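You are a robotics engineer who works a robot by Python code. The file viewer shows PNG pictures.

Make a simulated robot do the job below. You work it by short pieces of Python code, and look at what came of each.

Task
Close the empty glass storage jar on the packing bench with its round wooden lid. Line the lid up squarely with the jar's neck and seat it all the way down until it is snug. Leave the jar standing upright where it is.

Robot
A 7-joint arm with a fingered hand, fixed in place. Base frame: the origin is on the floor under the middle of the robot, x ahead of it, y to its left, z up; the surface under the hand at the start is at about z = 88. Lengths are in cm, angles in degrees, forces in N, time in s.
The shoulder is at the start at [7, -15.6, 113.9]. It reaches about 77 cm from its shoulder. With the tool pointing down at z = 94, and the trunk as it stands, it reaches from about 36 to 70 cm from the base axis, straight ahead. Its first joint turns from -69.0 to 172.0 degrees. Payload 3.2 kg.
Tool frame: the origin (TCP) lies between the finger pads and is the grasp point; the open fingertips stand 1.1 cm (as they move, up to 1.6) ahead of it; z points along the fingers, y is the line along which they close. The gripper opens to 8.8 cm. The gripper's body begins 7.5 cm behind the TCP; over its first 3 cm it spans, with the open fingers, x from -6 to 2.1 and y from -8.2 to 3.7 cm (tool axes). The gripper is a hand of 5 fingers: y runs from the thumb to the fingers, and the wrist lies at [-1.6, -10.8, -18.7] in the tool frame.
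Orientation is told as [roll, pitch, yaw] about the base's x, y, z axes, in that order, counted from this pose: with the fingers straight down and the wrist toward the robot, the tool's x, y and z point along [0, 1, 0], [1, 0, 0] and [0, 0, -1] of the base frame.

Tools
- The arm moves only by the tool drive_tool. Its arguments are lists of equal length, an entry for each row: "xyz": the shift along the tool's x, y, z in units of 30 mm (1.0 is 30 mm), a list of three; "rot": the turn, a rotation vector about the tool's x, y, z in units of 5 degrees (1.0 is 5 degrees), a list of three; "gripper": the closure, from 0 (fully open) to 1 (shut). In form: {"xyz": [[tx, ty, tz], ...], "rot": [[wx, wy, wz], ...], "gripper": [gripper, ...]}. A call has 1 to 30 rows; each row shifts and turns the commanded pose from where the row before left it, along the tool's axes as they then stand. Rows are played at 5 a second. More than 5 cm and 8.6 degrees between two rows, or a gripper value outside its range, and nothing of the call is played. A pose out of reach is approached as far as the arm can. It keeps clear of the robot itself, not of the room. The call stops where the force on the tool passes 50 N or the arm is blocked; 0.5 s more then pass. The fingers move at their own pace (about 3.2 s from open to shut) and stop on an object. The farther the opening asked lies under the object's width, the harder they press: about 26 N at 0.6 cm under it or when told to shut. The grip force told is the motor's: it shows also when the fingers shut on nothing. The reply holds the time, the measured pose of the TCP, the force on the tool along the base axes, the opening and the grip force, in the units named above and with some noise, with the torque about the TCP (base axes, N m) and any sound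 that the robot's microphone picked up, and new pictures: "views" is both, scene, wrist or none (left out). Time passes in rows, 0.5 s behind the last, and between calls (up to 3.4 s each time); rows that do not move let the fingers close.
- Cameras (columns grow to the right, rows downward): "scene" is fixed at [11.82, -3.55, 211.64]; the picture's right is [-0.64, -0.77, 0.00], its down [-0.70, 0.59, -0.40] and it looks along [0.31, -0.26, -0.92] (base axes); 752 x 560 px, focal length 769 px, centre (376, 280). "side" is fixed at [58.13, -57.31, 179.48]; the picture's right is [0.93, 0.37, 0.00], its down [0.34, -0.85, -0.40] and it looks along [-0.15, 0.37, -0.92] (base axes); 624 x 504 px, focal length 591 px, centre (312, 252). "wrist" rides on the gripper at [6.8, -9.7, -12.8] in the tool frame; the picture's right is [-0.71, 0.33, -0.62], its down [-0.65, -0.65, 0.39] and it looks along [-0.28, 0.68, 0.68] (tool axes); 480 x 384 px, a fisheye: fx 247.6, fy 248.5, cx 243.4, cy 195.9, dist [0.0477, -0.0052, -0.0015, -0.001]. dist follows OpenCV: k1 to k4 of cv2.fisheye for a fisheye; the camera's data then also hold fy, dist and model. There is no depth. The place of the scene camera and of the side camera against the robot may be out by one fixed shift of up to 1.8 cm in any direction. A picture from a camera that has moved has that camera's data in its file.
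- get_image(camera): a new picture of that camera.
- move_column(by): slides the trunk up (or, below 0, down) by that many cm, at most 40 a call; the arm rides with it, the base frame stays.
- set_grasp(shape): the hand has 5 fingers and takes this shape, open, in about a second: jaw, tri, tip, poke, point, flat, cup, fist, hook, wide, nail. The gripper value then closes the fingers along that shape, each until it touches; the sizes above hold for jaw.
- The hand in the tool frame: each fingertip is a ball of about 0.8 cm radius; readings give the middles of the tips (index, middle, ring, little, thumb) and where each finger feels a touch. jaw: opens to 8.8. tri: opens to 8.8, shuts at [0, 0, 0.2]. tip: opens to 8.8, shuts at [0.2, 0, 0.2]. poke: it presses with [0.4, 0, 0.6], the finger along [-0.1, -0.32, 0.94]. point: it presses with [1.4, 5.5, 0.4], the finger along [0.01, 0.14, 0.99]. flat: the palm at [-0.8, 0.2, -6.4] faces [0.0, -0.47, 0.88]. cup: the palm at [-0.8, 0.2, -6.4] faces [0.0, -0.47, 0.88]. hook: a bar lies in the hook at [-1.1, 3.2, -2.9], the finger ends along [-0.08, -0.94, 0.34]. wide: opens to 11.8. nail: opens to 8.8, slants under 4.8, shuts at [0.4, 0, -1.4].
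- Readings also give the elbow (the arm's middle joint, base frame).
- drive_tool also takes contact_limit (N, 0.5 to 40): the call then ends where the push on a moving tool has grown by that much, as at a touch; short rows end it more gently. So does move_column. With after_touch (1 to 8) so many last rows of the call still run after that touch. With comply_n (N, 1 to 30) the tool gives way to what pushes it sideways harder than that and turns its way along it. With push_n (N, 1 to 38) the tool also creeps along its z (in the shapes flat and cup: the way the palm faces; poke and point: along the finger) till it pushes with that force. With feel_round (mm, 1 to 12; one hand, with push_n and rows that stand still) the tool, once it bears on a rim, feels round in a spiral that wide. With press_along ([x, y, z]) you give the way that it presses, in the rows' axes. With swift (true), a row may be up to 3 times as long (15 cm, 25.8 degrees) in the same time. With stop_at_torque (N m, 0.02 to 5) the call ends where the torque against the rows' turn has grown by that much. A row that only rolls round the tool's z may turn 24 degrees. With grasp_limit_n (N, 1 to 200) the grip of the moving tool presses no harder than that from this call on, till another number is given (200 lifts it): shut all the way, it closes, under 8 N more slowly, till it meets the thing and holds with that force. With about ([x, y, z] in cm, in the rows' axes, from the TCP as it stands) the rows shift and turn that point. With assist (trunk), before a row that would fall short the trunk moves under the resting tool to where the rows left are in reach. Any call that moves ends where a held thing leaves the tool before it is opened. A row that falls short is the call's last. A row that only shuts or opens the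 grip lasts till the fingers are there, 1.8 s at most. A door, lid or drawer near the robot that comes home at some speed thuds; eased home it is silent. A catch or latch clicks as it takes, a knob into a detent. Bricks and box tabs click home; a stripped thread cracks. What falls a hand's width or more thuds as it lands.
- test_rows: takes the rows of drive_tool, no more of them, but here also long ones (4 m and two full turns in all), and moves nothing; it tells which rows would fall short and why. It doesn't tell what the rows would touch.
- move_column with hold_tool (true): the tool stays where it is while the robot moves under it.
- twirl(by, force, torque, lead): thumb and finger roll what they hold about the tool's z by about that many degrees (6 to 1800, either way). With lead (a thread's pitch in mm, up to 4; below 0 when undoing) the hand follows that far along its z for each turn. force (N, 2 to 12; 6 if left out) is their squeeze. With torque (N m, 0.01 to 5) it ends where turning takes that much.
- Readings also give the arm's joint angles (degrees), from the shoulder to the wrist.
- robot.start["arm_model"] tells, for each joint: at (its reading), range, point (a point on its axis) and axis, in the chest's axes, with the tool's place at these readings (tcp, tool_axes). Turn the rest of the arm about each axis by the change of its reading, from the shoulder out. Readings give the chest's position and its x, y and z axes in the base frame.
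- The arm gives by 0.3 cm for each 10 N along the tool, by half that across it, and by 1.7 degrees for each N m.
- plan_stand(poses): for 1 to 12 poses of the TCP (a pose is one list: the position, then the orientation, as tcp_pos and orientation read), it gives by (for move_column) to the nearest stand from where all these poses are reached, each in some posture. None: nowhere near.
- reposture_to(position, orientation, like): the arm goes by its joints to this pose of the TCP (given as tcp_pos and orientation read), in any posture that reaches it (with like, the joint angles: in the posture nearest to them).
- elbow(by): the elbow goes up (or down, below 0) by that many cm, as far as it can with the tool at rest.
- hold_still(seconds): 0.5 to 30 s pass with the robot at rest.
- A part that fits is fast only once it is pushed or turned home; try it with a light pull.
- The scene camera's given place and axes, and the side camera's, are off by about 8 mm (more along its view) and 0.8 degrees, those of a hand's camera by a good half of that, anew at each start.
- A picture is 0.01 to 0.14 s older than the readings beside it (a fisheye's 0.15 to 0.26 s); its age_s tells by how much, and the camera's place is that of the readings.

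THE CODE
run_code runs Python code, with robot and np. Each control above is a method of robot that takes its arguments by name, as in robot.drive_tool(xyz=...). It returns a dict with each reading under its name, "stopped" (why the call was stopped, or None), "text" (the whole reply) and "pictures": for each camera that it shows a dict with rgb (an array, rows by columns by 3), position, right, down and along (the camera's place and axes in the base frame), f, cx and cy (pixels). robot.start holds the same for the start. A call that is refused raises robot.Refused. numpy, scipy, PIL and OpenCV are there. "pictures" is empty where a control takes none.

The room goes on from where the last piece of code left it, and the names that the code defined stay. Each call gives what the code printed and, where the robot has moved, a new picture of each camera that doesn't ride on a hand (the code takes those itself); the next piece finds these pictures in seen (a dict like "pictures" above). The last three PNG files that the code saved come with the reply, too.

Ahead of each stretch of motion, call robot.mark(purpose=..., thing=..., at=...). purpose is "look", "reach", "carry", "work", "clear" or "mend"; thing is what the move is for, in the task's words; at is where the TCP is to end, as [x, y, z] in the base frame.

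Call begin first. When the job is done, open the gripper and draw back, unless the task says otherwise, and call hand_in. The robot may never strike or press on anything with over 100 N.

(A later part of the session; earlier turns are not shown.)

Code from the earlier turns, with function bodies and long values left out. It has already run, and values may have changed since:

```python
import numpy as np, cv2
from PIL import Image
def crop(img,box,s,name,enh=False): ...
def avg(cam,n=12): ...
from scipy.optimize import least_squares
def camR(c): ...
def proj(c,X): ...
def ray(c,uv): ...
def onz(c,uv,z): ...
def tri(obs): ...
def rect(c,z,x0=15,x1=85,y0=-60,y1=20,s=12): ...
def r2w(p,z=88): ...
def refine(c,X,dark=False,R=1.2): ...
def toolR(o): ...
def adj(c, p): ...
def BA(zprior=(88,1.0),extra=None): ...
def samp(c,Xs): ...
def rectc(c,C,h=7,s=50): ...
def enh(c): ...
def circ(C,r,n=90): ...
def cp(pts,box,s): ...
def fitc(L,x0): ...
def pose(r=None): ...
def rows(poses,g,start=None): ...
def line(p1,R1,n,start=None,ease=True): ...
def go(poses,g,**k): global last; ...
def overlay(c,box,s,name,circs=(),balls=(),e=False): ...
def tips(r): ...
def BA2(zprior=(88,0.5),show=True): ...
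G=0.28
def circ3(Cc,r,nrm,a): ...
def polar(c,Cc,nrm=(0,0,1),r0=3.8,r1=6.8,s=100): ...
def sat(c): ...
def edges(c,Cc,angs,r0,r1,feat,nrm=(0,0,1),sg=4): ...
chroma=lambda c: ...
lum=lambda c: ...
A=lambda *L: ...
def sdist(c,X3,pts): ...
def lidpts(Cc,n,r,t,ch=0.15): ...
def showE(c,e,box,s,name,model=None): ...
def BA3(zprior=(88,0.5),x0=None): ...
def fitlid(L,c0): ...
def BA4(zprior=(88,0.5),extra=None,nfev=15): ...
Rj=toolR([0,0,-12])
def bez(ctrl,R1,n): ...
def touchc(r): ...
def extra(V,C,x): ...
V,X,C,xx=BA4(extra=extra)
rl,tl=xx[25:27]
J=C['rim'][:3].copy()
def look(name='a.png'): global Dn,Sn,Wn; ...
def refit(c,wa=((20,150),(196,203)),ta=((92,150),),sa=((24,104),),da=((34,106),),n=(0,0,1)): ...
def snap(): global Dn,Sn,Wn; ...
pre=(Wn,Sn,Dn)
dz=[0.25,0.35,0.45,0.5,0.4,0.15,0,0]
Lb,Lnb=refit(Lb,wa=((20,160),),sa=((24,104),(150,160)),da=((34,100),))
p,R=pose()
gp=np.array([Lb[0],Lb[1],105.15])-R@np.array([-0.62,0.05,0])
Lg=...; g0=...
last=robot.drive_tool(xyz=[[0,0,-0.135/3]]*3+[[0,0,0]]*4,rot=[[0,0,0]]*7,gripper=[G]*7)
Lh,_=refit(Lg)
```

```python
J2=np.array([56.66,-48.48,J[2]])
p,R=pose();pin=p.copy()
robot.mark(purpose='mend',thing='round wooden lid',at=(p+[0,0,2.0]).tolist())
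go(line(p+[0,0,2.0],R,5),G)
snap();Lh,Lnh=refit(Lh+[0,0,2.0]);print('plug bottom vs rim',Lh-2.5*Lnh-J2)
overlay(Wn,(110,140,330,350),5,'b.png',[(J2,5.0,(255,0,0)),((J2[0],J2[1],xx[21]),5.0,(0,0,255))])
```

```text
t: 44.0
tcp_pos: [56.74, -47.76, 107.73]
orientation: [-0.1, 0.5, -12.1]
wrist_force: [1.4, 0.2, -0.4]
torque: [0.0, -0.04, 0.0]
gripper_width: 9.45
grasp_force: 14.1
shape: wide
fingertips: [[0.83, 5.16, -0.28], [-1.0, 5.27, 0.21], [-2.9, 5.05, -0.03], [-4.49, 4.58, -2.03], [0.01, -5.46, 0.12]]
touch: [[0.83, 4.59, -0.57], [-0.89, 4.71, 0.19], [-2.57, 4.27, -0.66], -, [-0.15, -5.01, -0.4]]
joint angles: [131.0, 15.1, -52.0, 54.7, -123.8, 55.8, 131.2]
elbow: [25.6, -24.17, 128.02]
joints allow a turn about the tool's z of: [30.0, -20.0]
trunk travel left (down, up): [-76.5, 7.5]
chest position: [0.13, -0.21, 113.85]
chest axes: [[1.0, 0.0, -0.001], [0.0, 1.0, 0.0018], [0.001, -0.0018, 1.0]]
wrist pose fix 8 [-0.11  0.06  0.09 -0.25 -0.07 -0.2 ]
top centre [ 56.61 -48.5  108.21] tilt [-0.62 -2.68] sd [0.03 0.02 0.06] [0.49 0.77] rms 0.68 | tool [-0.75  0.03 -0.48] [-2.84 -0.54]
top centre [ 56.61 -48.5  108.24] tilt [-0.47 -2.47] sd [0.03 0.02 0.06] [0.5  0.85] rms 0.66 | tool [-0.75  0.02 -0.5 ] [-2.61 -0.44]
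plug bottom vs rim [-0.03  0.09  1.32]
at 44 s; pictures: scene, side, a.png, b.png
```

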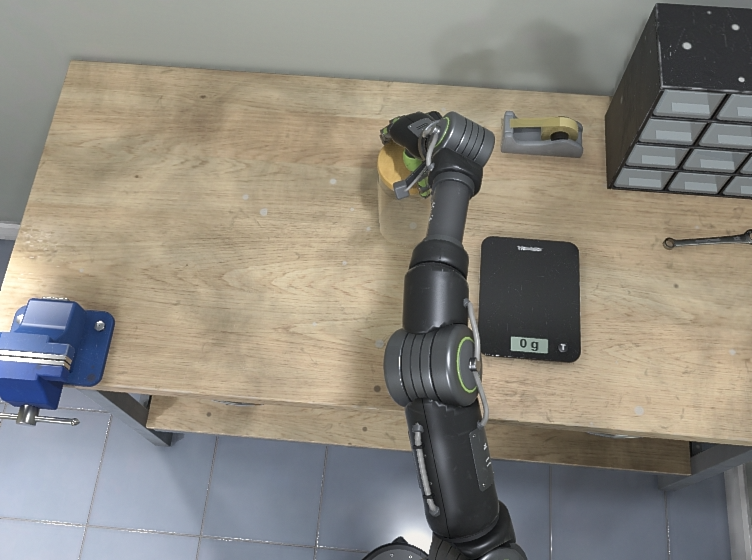

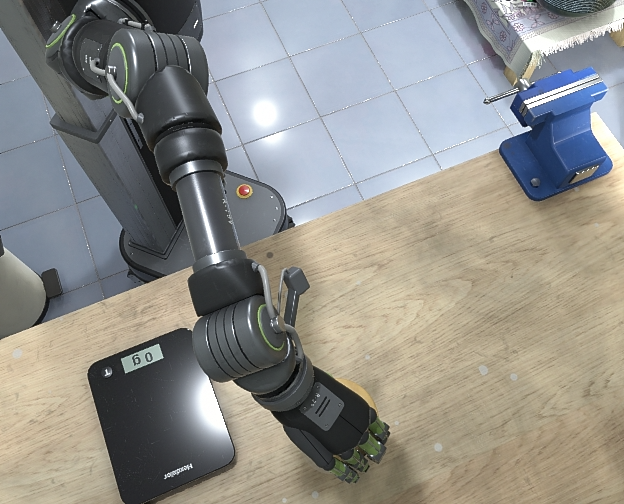

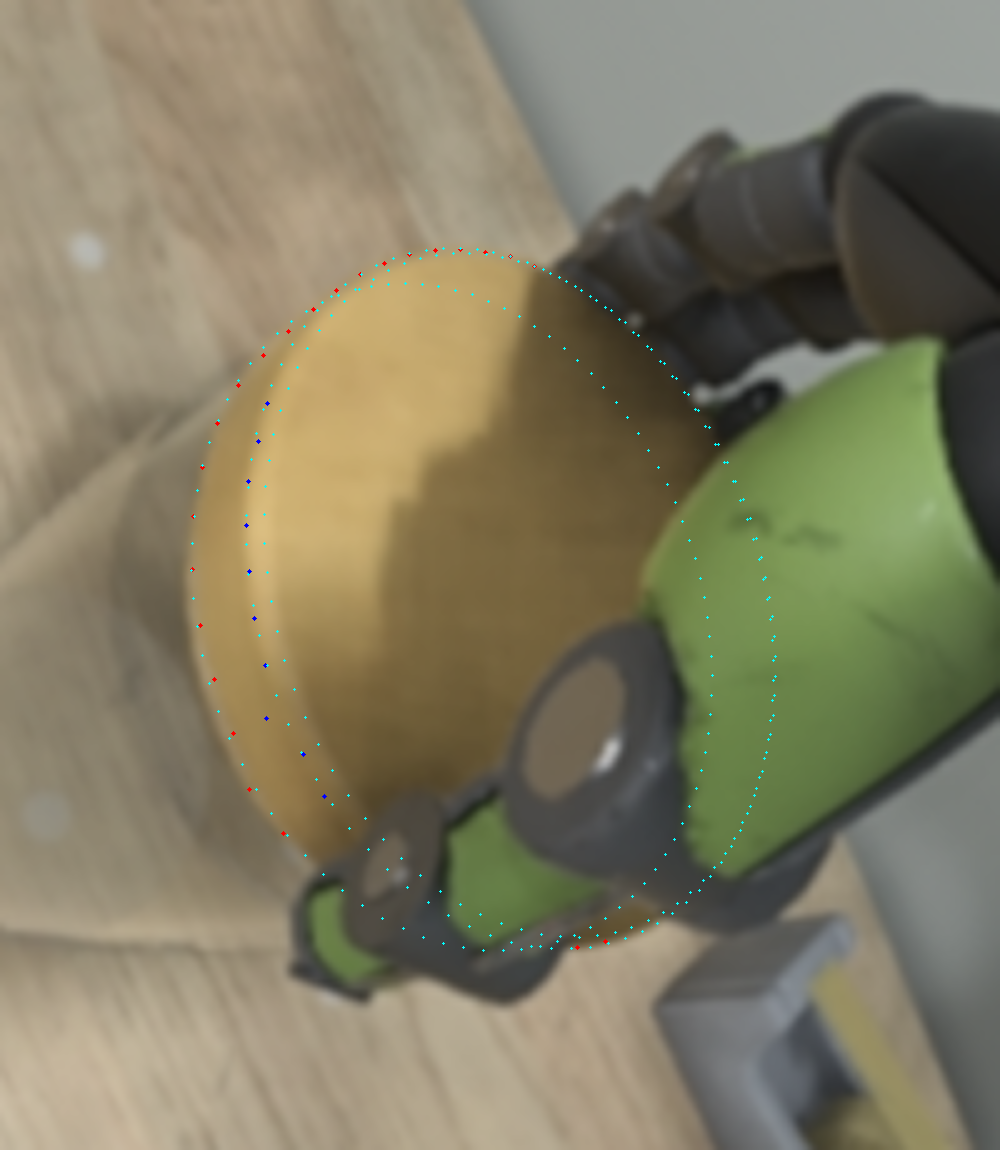

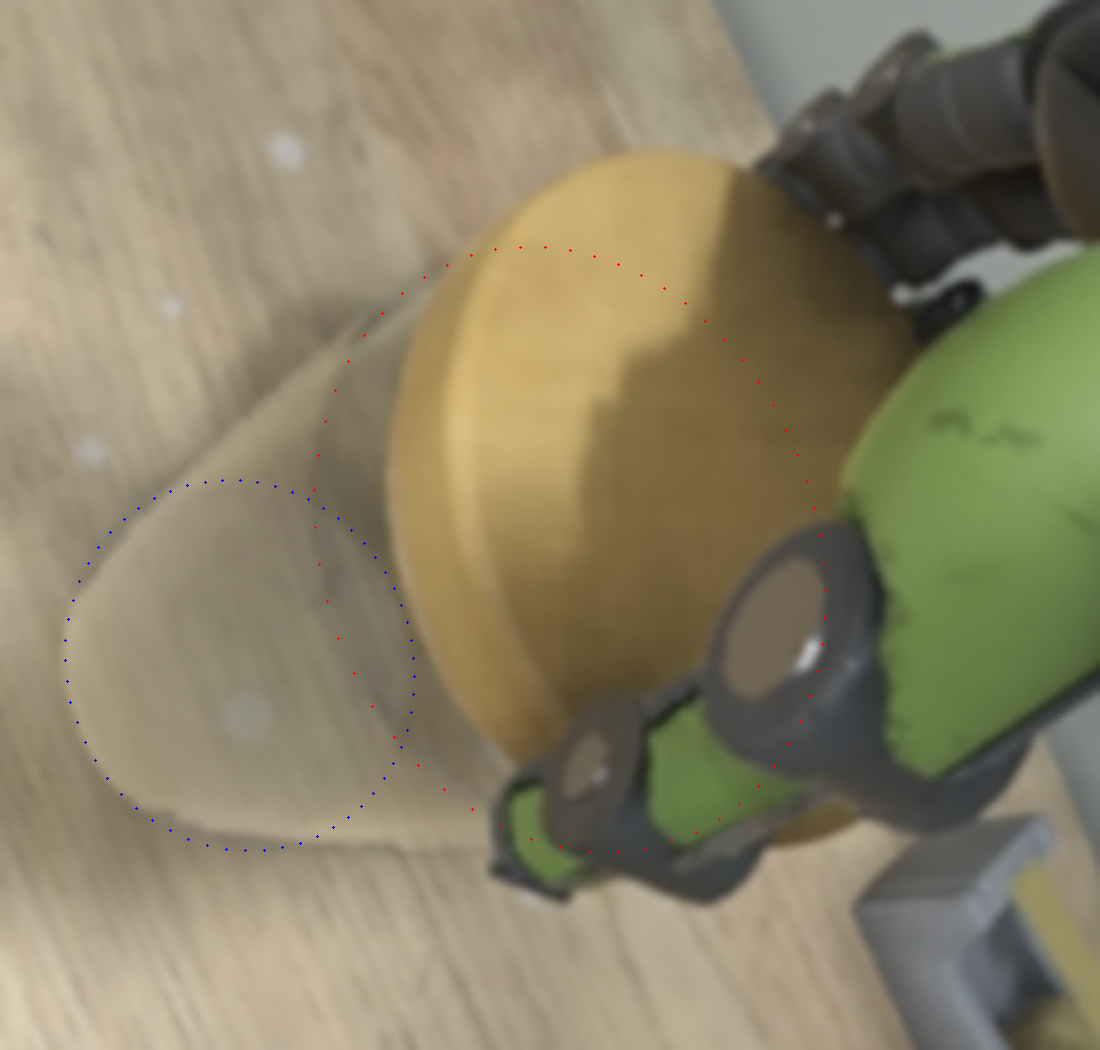

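```python
p,R=pose()
robot.mark(purpose='mend',thing='round wooden lid',at=[p[0],p[1],105.1])
go([((p[0],p[1]-0.03,z),R) for z in (107.4,107.0,106.6,106.3,106.0,105.8,105.6,105.4)],G,contact_limit=6)
if last['tcp_pos'][2]<105.85:
    last=robot.drive_tool(xyz=[[0,0,0.15/3]]*8+[[0,0,0]]*3,rot=[[0,0,0]]*11,gripper=[G]*11,contact_limit=22,grasp_limit_n=26);print(last['text'])
snap();Lh,Lnh=refit(np.array([J2[0],J2[1],106.0]));print(Lh-J2)
overlay(Wn,(110,140,330,350),5,'b.png',[(J2,5.0,(255,0,0)),((J2[0],J2[1],xx[21]),5.0,(0,0,255))])
```

```text
t: 45.9
tcp_pos: [56.69, -47.72, 105.45]
orientation: [-0.1, 0.4, -12.1]
wrist_force: [1.3, 1.0, 1.6]
torque: [-0.02, 0.01, -0.03]
gripper_width: 9.45
grasp_force: 14.0
shape: wide
fingertips: [[0.83, 5.16, -0.28], [-1.0, 5.27, 0.21], [-2.9, 5.05, -0.03], [-4.49, 4.58, -2.03], [0.01, -5.46, 0.12]]
touch: [[0.77, 4.7, -0.59], [-0.91, 4.82, 0.19], [-2.64, 4.26, -0.62], -, [-0.14, -4.94, -0.4]]
joint angles: [130.2, 14.9, -50.7, 57.8, -122.1, 52.8, 128.4]
elbow: [25.99, -24.11, 127.56]
joints allow a turn about the tool's z of: [30.0, -20.0]
trunk travel left (down, up): [-76.5, 7.5]
chest position: [0.14, -0.19, 113.85]
chest axes: [[1.0, 0.0001, -0.0011], [-0.0001, 1.0, 0.0016], [0.0011, -0.0016, 1.0]]
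t: 48.4
tcp_pos: [56.77, -47.8, 105.27]
orientation: [-0.7, 0.3, -12.1]
wrist_force: [1.1, 0.4, 16.8]
mean force: [1.0, 0.45, 16.28]
torque: [-0.04, 0.24, 0.0]
gripper_width: 8.92
grasp_force: 19.6
shape: wide
fingertips: [[0.86, 5.22, -0.37], [-0.98, 5.37, 0.24], [-2.8, 5.14, -0.11], [-4.49, 4.58, -2.03], [0.06, -5.5, 0.13]]
touch: [[0.77, 4.71, -0.65], [-0.9, 4.76, 0.2], [-2.58, 4.41, -0.57], -, [-0.17, -5.0, -0.52]]
joint angles: [129.3, 15.1, -50.7, 57.4, -121.6, 52.3, 128.2]
elbow: [26.31, -24.16, 127.77]
joints allow a turn about the tool's z of: [40.0, -30.0]
trunk travel left (down, up): [-76.5, 7.5]
chest position: [-0.18, -0.04, 113.73]
chest axes: [[1.0, 0.0, 0.0013], [0.0, 1.0, -0.0004], [-0.0013, 0.0004, 1.0]]
heard: snap
wrist pose fix 8 [-0.04  0.04  0.2  -0.04 -0.03 -0.08]
top centre [ 56.66 -48.38 105.94] tilt [ 0.5  -0.65] sd [0.03 0.02 0.06] [0.45 0.79] rms 0.47 | tool [-0.6   0.01 -0.67] [-1.23  0.32]
top centre [ 56.65 -48.38 105.92] tilt [ 0.18 -1.07] sd [0.03 0.02 0.06] [0.47 0.75] rms 0.49 | tool [-0.6  -0.   -0.64] [-1.71  0.1 ]
[-0.01  0.1   1.5 ]
at 48 s; pictures: scene, side, a.png, b.png
```

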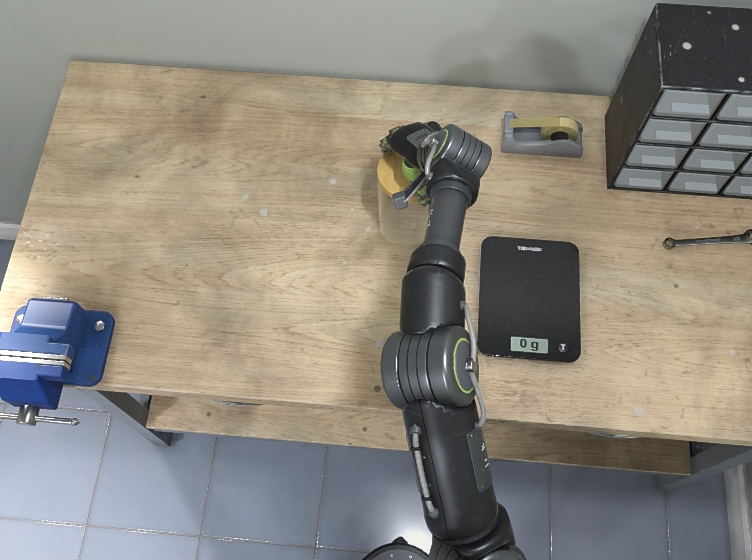

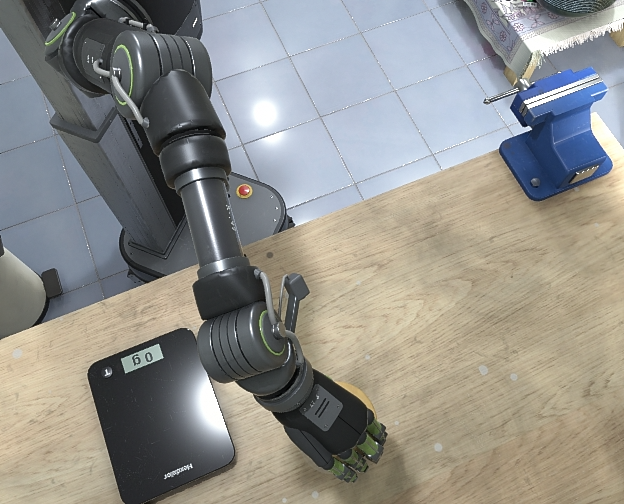

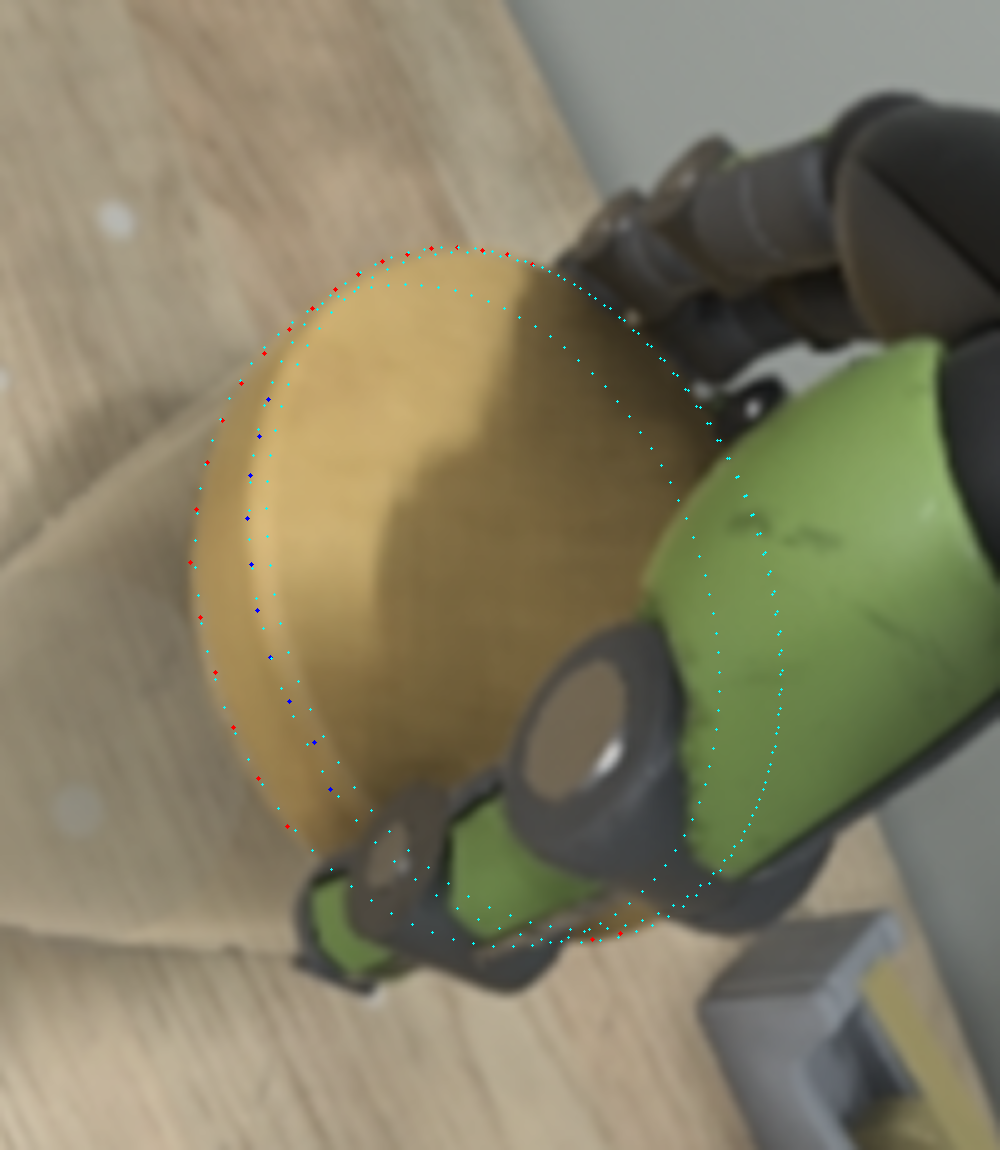

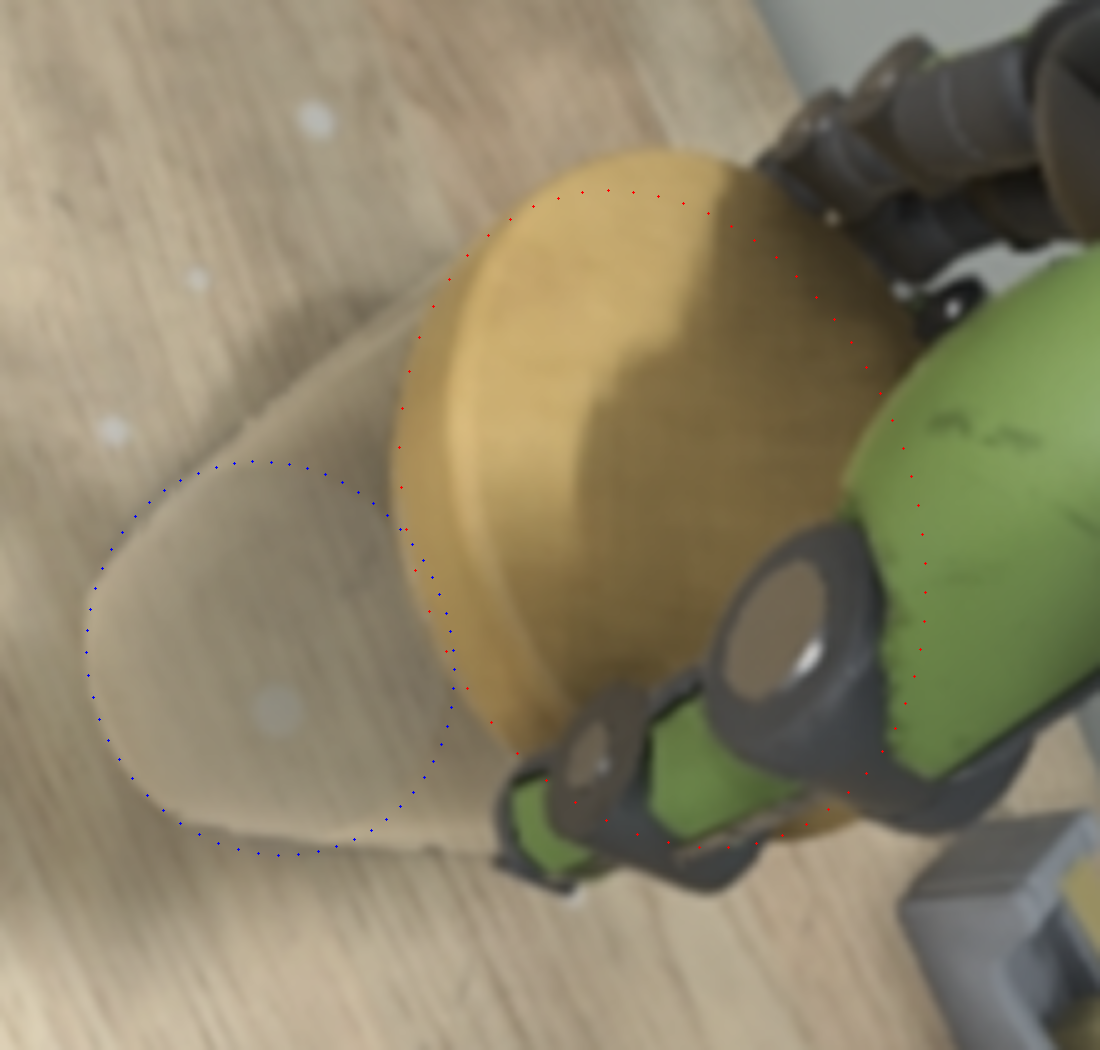

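```python
p,R=pose()
robot.mark(purpose='work',thing='round wooden lid',at=[p[0],p[1],105.4])
def upstep(ds):
    global last
    n=len(ds)+3
    last=robot.drive_tool(xyz=[[0,0,-d/3] for d in ds]+[[0,0,0]]*3,rot=[[0,0,0]]*n,gripper=[G]*n)
    print(last['t'],last['tcp_pos'],last['mean force'],last['torque'],last.get('heard'));return last['mean force'][2]
f=upstep([0.3,0.3,0.2,0.1])
for i in range(7):
    if f<-1.1 or last.get('heard'): break
    f=upstep([float(np.clip((f+1.2)/28,0.04,0.15))])
snap();Lh,Lnh=refit(np.array([J2[0],J2[1],105.9]));print(Lh-J2)
overlay(Wn,(110,140,330,350),5,'a.png',[(J2,5.0,(255,0,0)),((J2[0],J2[1],xx[21]),5.0,(0,0,255))])
```

```text
49.9 [56.77, -47.78, 105.32] [0.2, 0.54, 3.73] [-0.01, 0.14, 0.03] None
50.8 [56.65, -47.71, 105.5] [0.24, 0.55, 1.08] [-0.05, 0.11, 0.04] None
51.7 [56.66, -47.73, 105.51] [0.06, 0.51, 0.91] [-0.02, 0.11, -0.02] None
53.4 [56.66, -47.73, 105.55] [-0.31, 0.48, -2.21] [-0.01, 0.04, -0.01] None
wrist pose fix 8 [-0.04 -0.02  0.13  0.02 -0.01  0.08]
top centre [ 56.58 -48.48 105.85] tilt [-0.28 -1.95] sd [0.03 0.02 0.06] [0.46 0.76] rms 0.5 | tool [-0.75  0.08 -0.3 ] [-2.27 -0.46]
top centre [ 56.58 -48.48 105.87] tilt [-0.1  -1.73] sd [0.03 0.02 0.06] [0.46 0.84] rms 0.52 | tool [-0.75  0.08 -0.32] [-2.01 -0.34]
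[-0.08  0.    1.45]
at 53 s; pictures: scene, side, a.png
```

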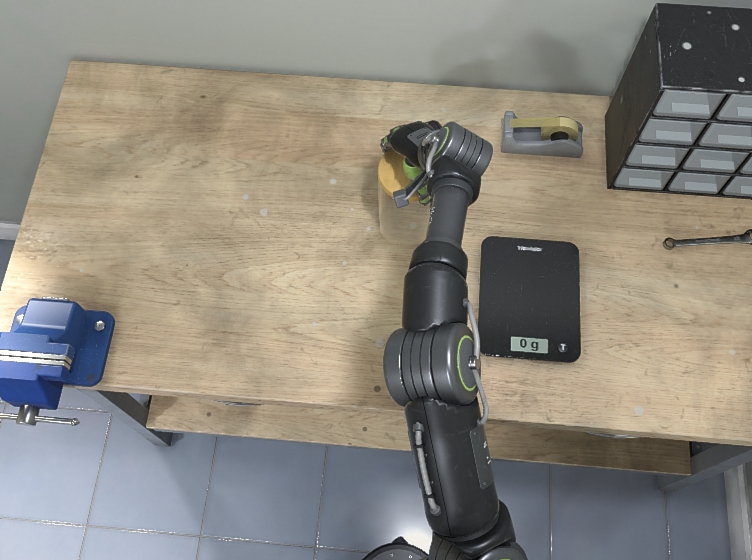

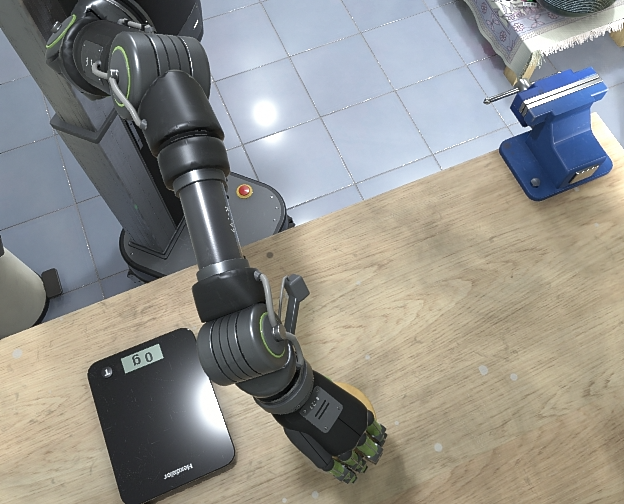

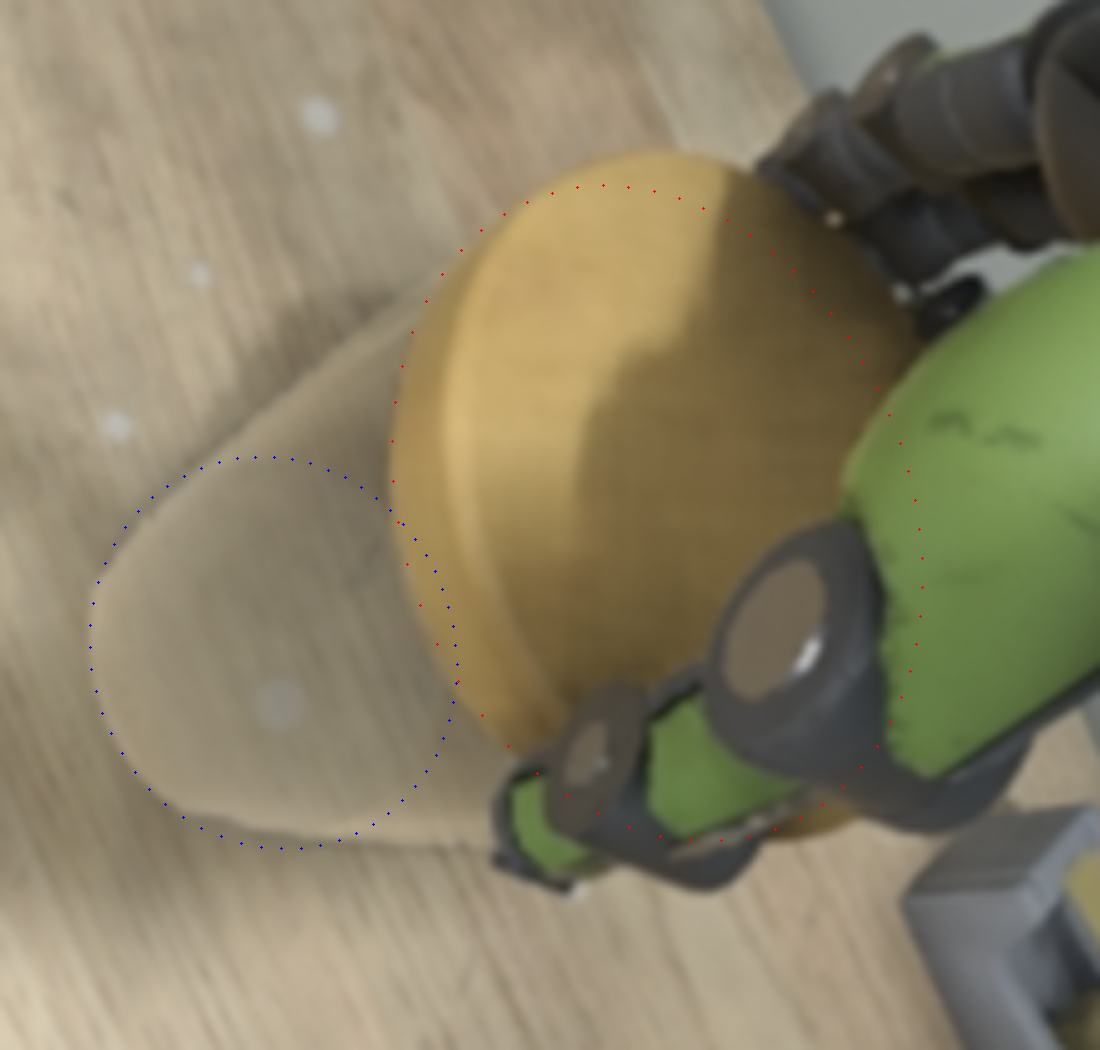

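```python
end=np.array([44,-46,119.])
robot.mark(purpose='clear',thing='round wooden lid',at=end.tolist())
last=robot.drive_tool(xyz=[[0,0,0.15/3]]*2+[[0,0,0]],rot=[[0,0,0]]*3,gripper=[G,G,0]);print(last['text'])
if not last.get('heard') and last['gripper_width']>11:
    p,R=pose();path=bez([p+[0,0,8],p+[-4,0.5,12],end],R,12)
    t=robot.test_rows(**rows(path,0));print(t['text'])
    if 'every row' in t['text']:
        go(path,0)
        snap()
        c=np.array([J2[0],J2[1],105.9])
        eD=(edges(Dn,c,A((0,354)),4.4,5.8,sat(Dn),sg=8),None);eW=(edges(Wn,c,A((0,200)),4.4,6.6,sat(Wn),sg=8),None)
        a,b=fitlid([(Dn,eD),(Wn,eW)],c);print('vs. rim at start',a-J)
        crop(Wn['rgb'],(110,110,330,330),4,'a.png');crop(Dn['rgb'],(275,365,405,495),6,'b.png')
```

```text
t: 55.4
tcp_pos: [56.69, -47.8, 105.13]
orientation: [-0.2, 0.4, -12.1]
wrist_force: [-0.3, -0.2, 0.2]
torque: [0.01, -0.03, -0.01]
gripper_width: 11.8
grasp_force: 0.0
shape: wide
fingertips: [[0.91, 6.58, -1.07], [-0.96, 6.63, -0.61], [-2.68, 6.71, -1.06], [-4.79, 5.88, -2.96], [0.05, -6.9, -0.41]]
joint angles: [130.5, 15.4, -49.7, 58.1, -123.3, 52.0, 128.5]
elbow: [25.83, -24.21, 127.7]
joints allow a turn about the tool's z of: [30.0, -20.0]
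trunk travel left (down, up): [-76.5, 7.5]
chest position: [0.15, -0.13, 113.86]
chest axes: [[1.0, 0.0, -0.0009], [0.0, 1.0, 0.0018], [0.0009, -0.0018, 1.0]]
every row is in reach
fingertips at the last pose, as now bent (base frame): [[50.6, -46.5, 120.1], [50.3, -48.4, 119.6], [50.1, -50.1, 120.1], [48.9, -52.0, 122.0], [37.3, -44.6, 119.5]]
t: 59.0
tcp_pos: [44.03, -45.98, 119.07]
orientation: [-0.2, 0.4, -12.1]
wrist_force: [-0.4, 1.1, -0.5]
torque: [-0.01, 0.0, 0.03]
gripper_width: 11.8
grasp_force: 0.0
shape: wide
fingertips: [[0.91, 6.58, -1.07], [-0.96, 6.63, -0.61], [-2.67, 6.64, -1.08], [-4.91, 6.03, -3.11], [0.02, -6.81, -0.41]]
joint angles: [154.7, 0.9, -65.1, 78.8, -127.6, 67.2, 122.4]
elbow: [18.53, -18.38, 135.57]
joints allow a turn about the tool's z of: [50.0, -50.0]
trunk travel left (down, up): [-76.5, 7.5]
chest position: [0.1, -0.11, 113.85]
chest axes: [[1.0, 0.0, -0.0005], [0.0, 1.0, 0.0016], [0.0005, -0.0016, 1.0]]
wrist pose fix 8 [-0.03  0.01 -0.02 -0.03 -0.14  0.  ]
top centre [ 56.68 -48.37 106.11] tilt [ 1.37 -0.21] sd [0.01 0.02 0.04] [0.49 1.17] rms 0.28 | tool [ 0.36 12.96 12.87] [-0.12  0.98]
vs. rim at start [-0.17  0.1   1.69]
at 59 s; pictures: scene, side, a.png, b.png
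```

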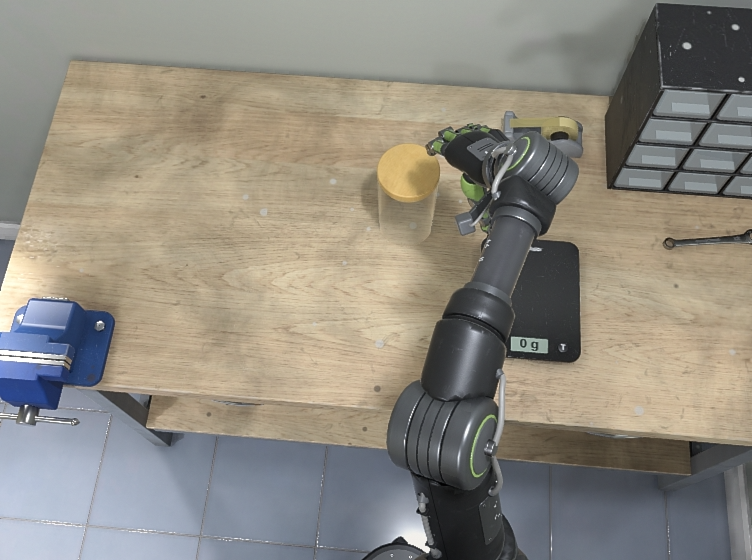

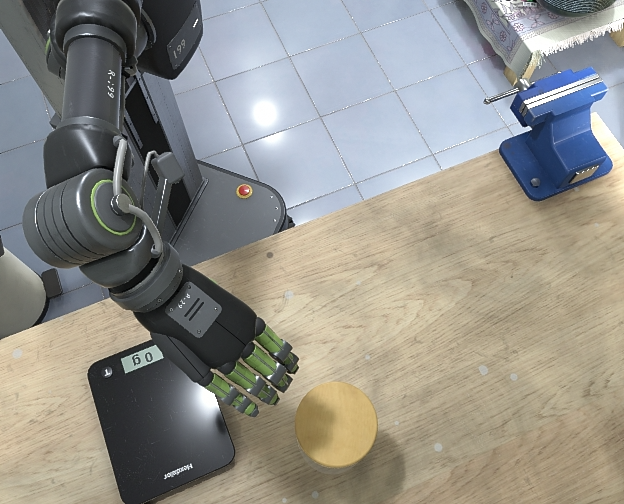

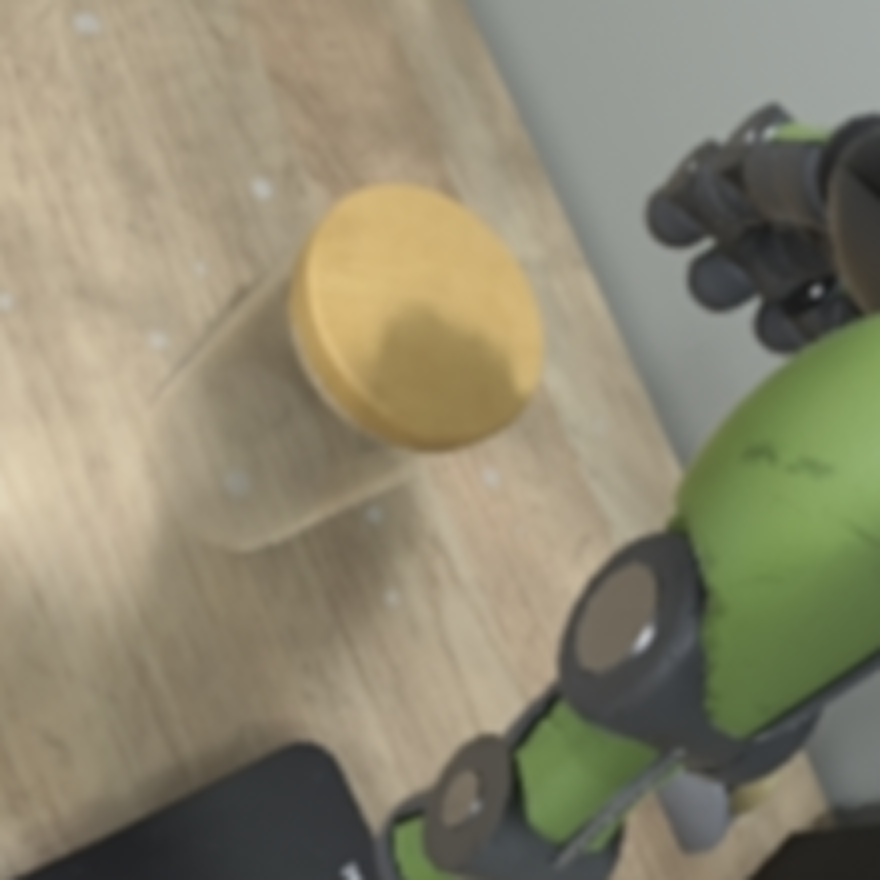

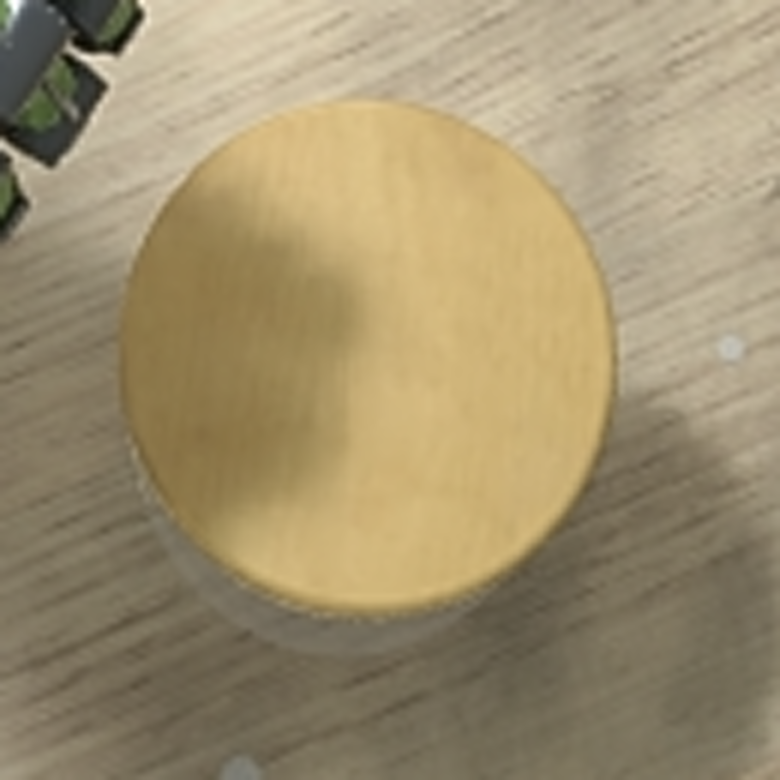

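```python
c=np.array([56.7,-48.46,105.95])
for nm,(W_,S_,D_) in (('loose',pre),('snapped',g0),('now',(Wn,Sn,Dn))):
    eS=edges(S_,c,A((24,104)),4.3,6.2,sat(S_),sg=8);eD=edges(D_,c,A((34,100)),4.4,5.5,sat(D_),sg=8)
    s=least_squares(lambda x:np.r_[sdist(S_,lidpts(x,(0,0,1),rl,tl)[0],eS),sdist(D_,lidpts(x,(0,0,1),rl,tl)[0],eD)],c,loss='soft_l1',f_scale=0.3)
    print(nm,s.x,s.fun.std().round(2),eS.mean(0),eD.mean(0))
eW=(edges(Wn,c,A((0,354)),4.4,6.6,sat(Wn),sg=8),edges(Wn,c,A((110,200)),4.6,5.35,lum(Wn),sg=6))
eS=(edges(Sn,c,A((-30,230)),4.3,6.2,sat(Sn),sg=8),None);eD=(edges(Dn,c,A((0,354)),4.4,5.8,sat(Dn),sg=8),None)
fitlid([(Wn,eW),(Sn,eS),(Dn,eD)],c)
Image.fromarray(np.hstack([crop(S_['rgb'],(368,135,418,215),8,None) for S_ in (pre[1],g0[1],Sn)])).save('a.png')
```

```text
loose [ 56.89 -48.45 106.07] 0.43 [378.62 175.03] [363.09 395.33]
snapped [ 56.67 -48.44 105.98] 0.5 [379.12 175.12] [362.52 395.68]
now [ 56.73 -48.38 105.9 ] 0.35 [378.79 175.25] [362.85 395.36]
top centre [ 56.7  -48.34 106.02] tilt [ 0.4  -0.17] sd [0.01 0.01 0.02] [0.33 0.43] rms 0.35 | tool [ 0.39 12.97 12.96] [-0.29  0.03]
at 59 s; pictures: a.png
```

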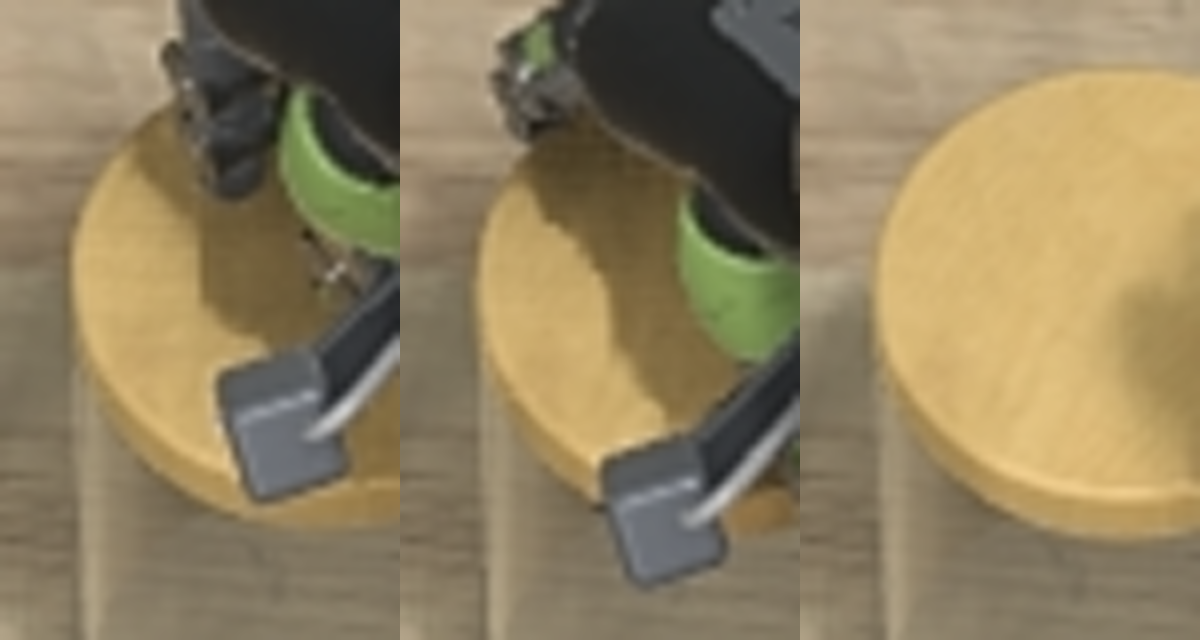

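Request:
hand_in()

```text
Handed in.
```

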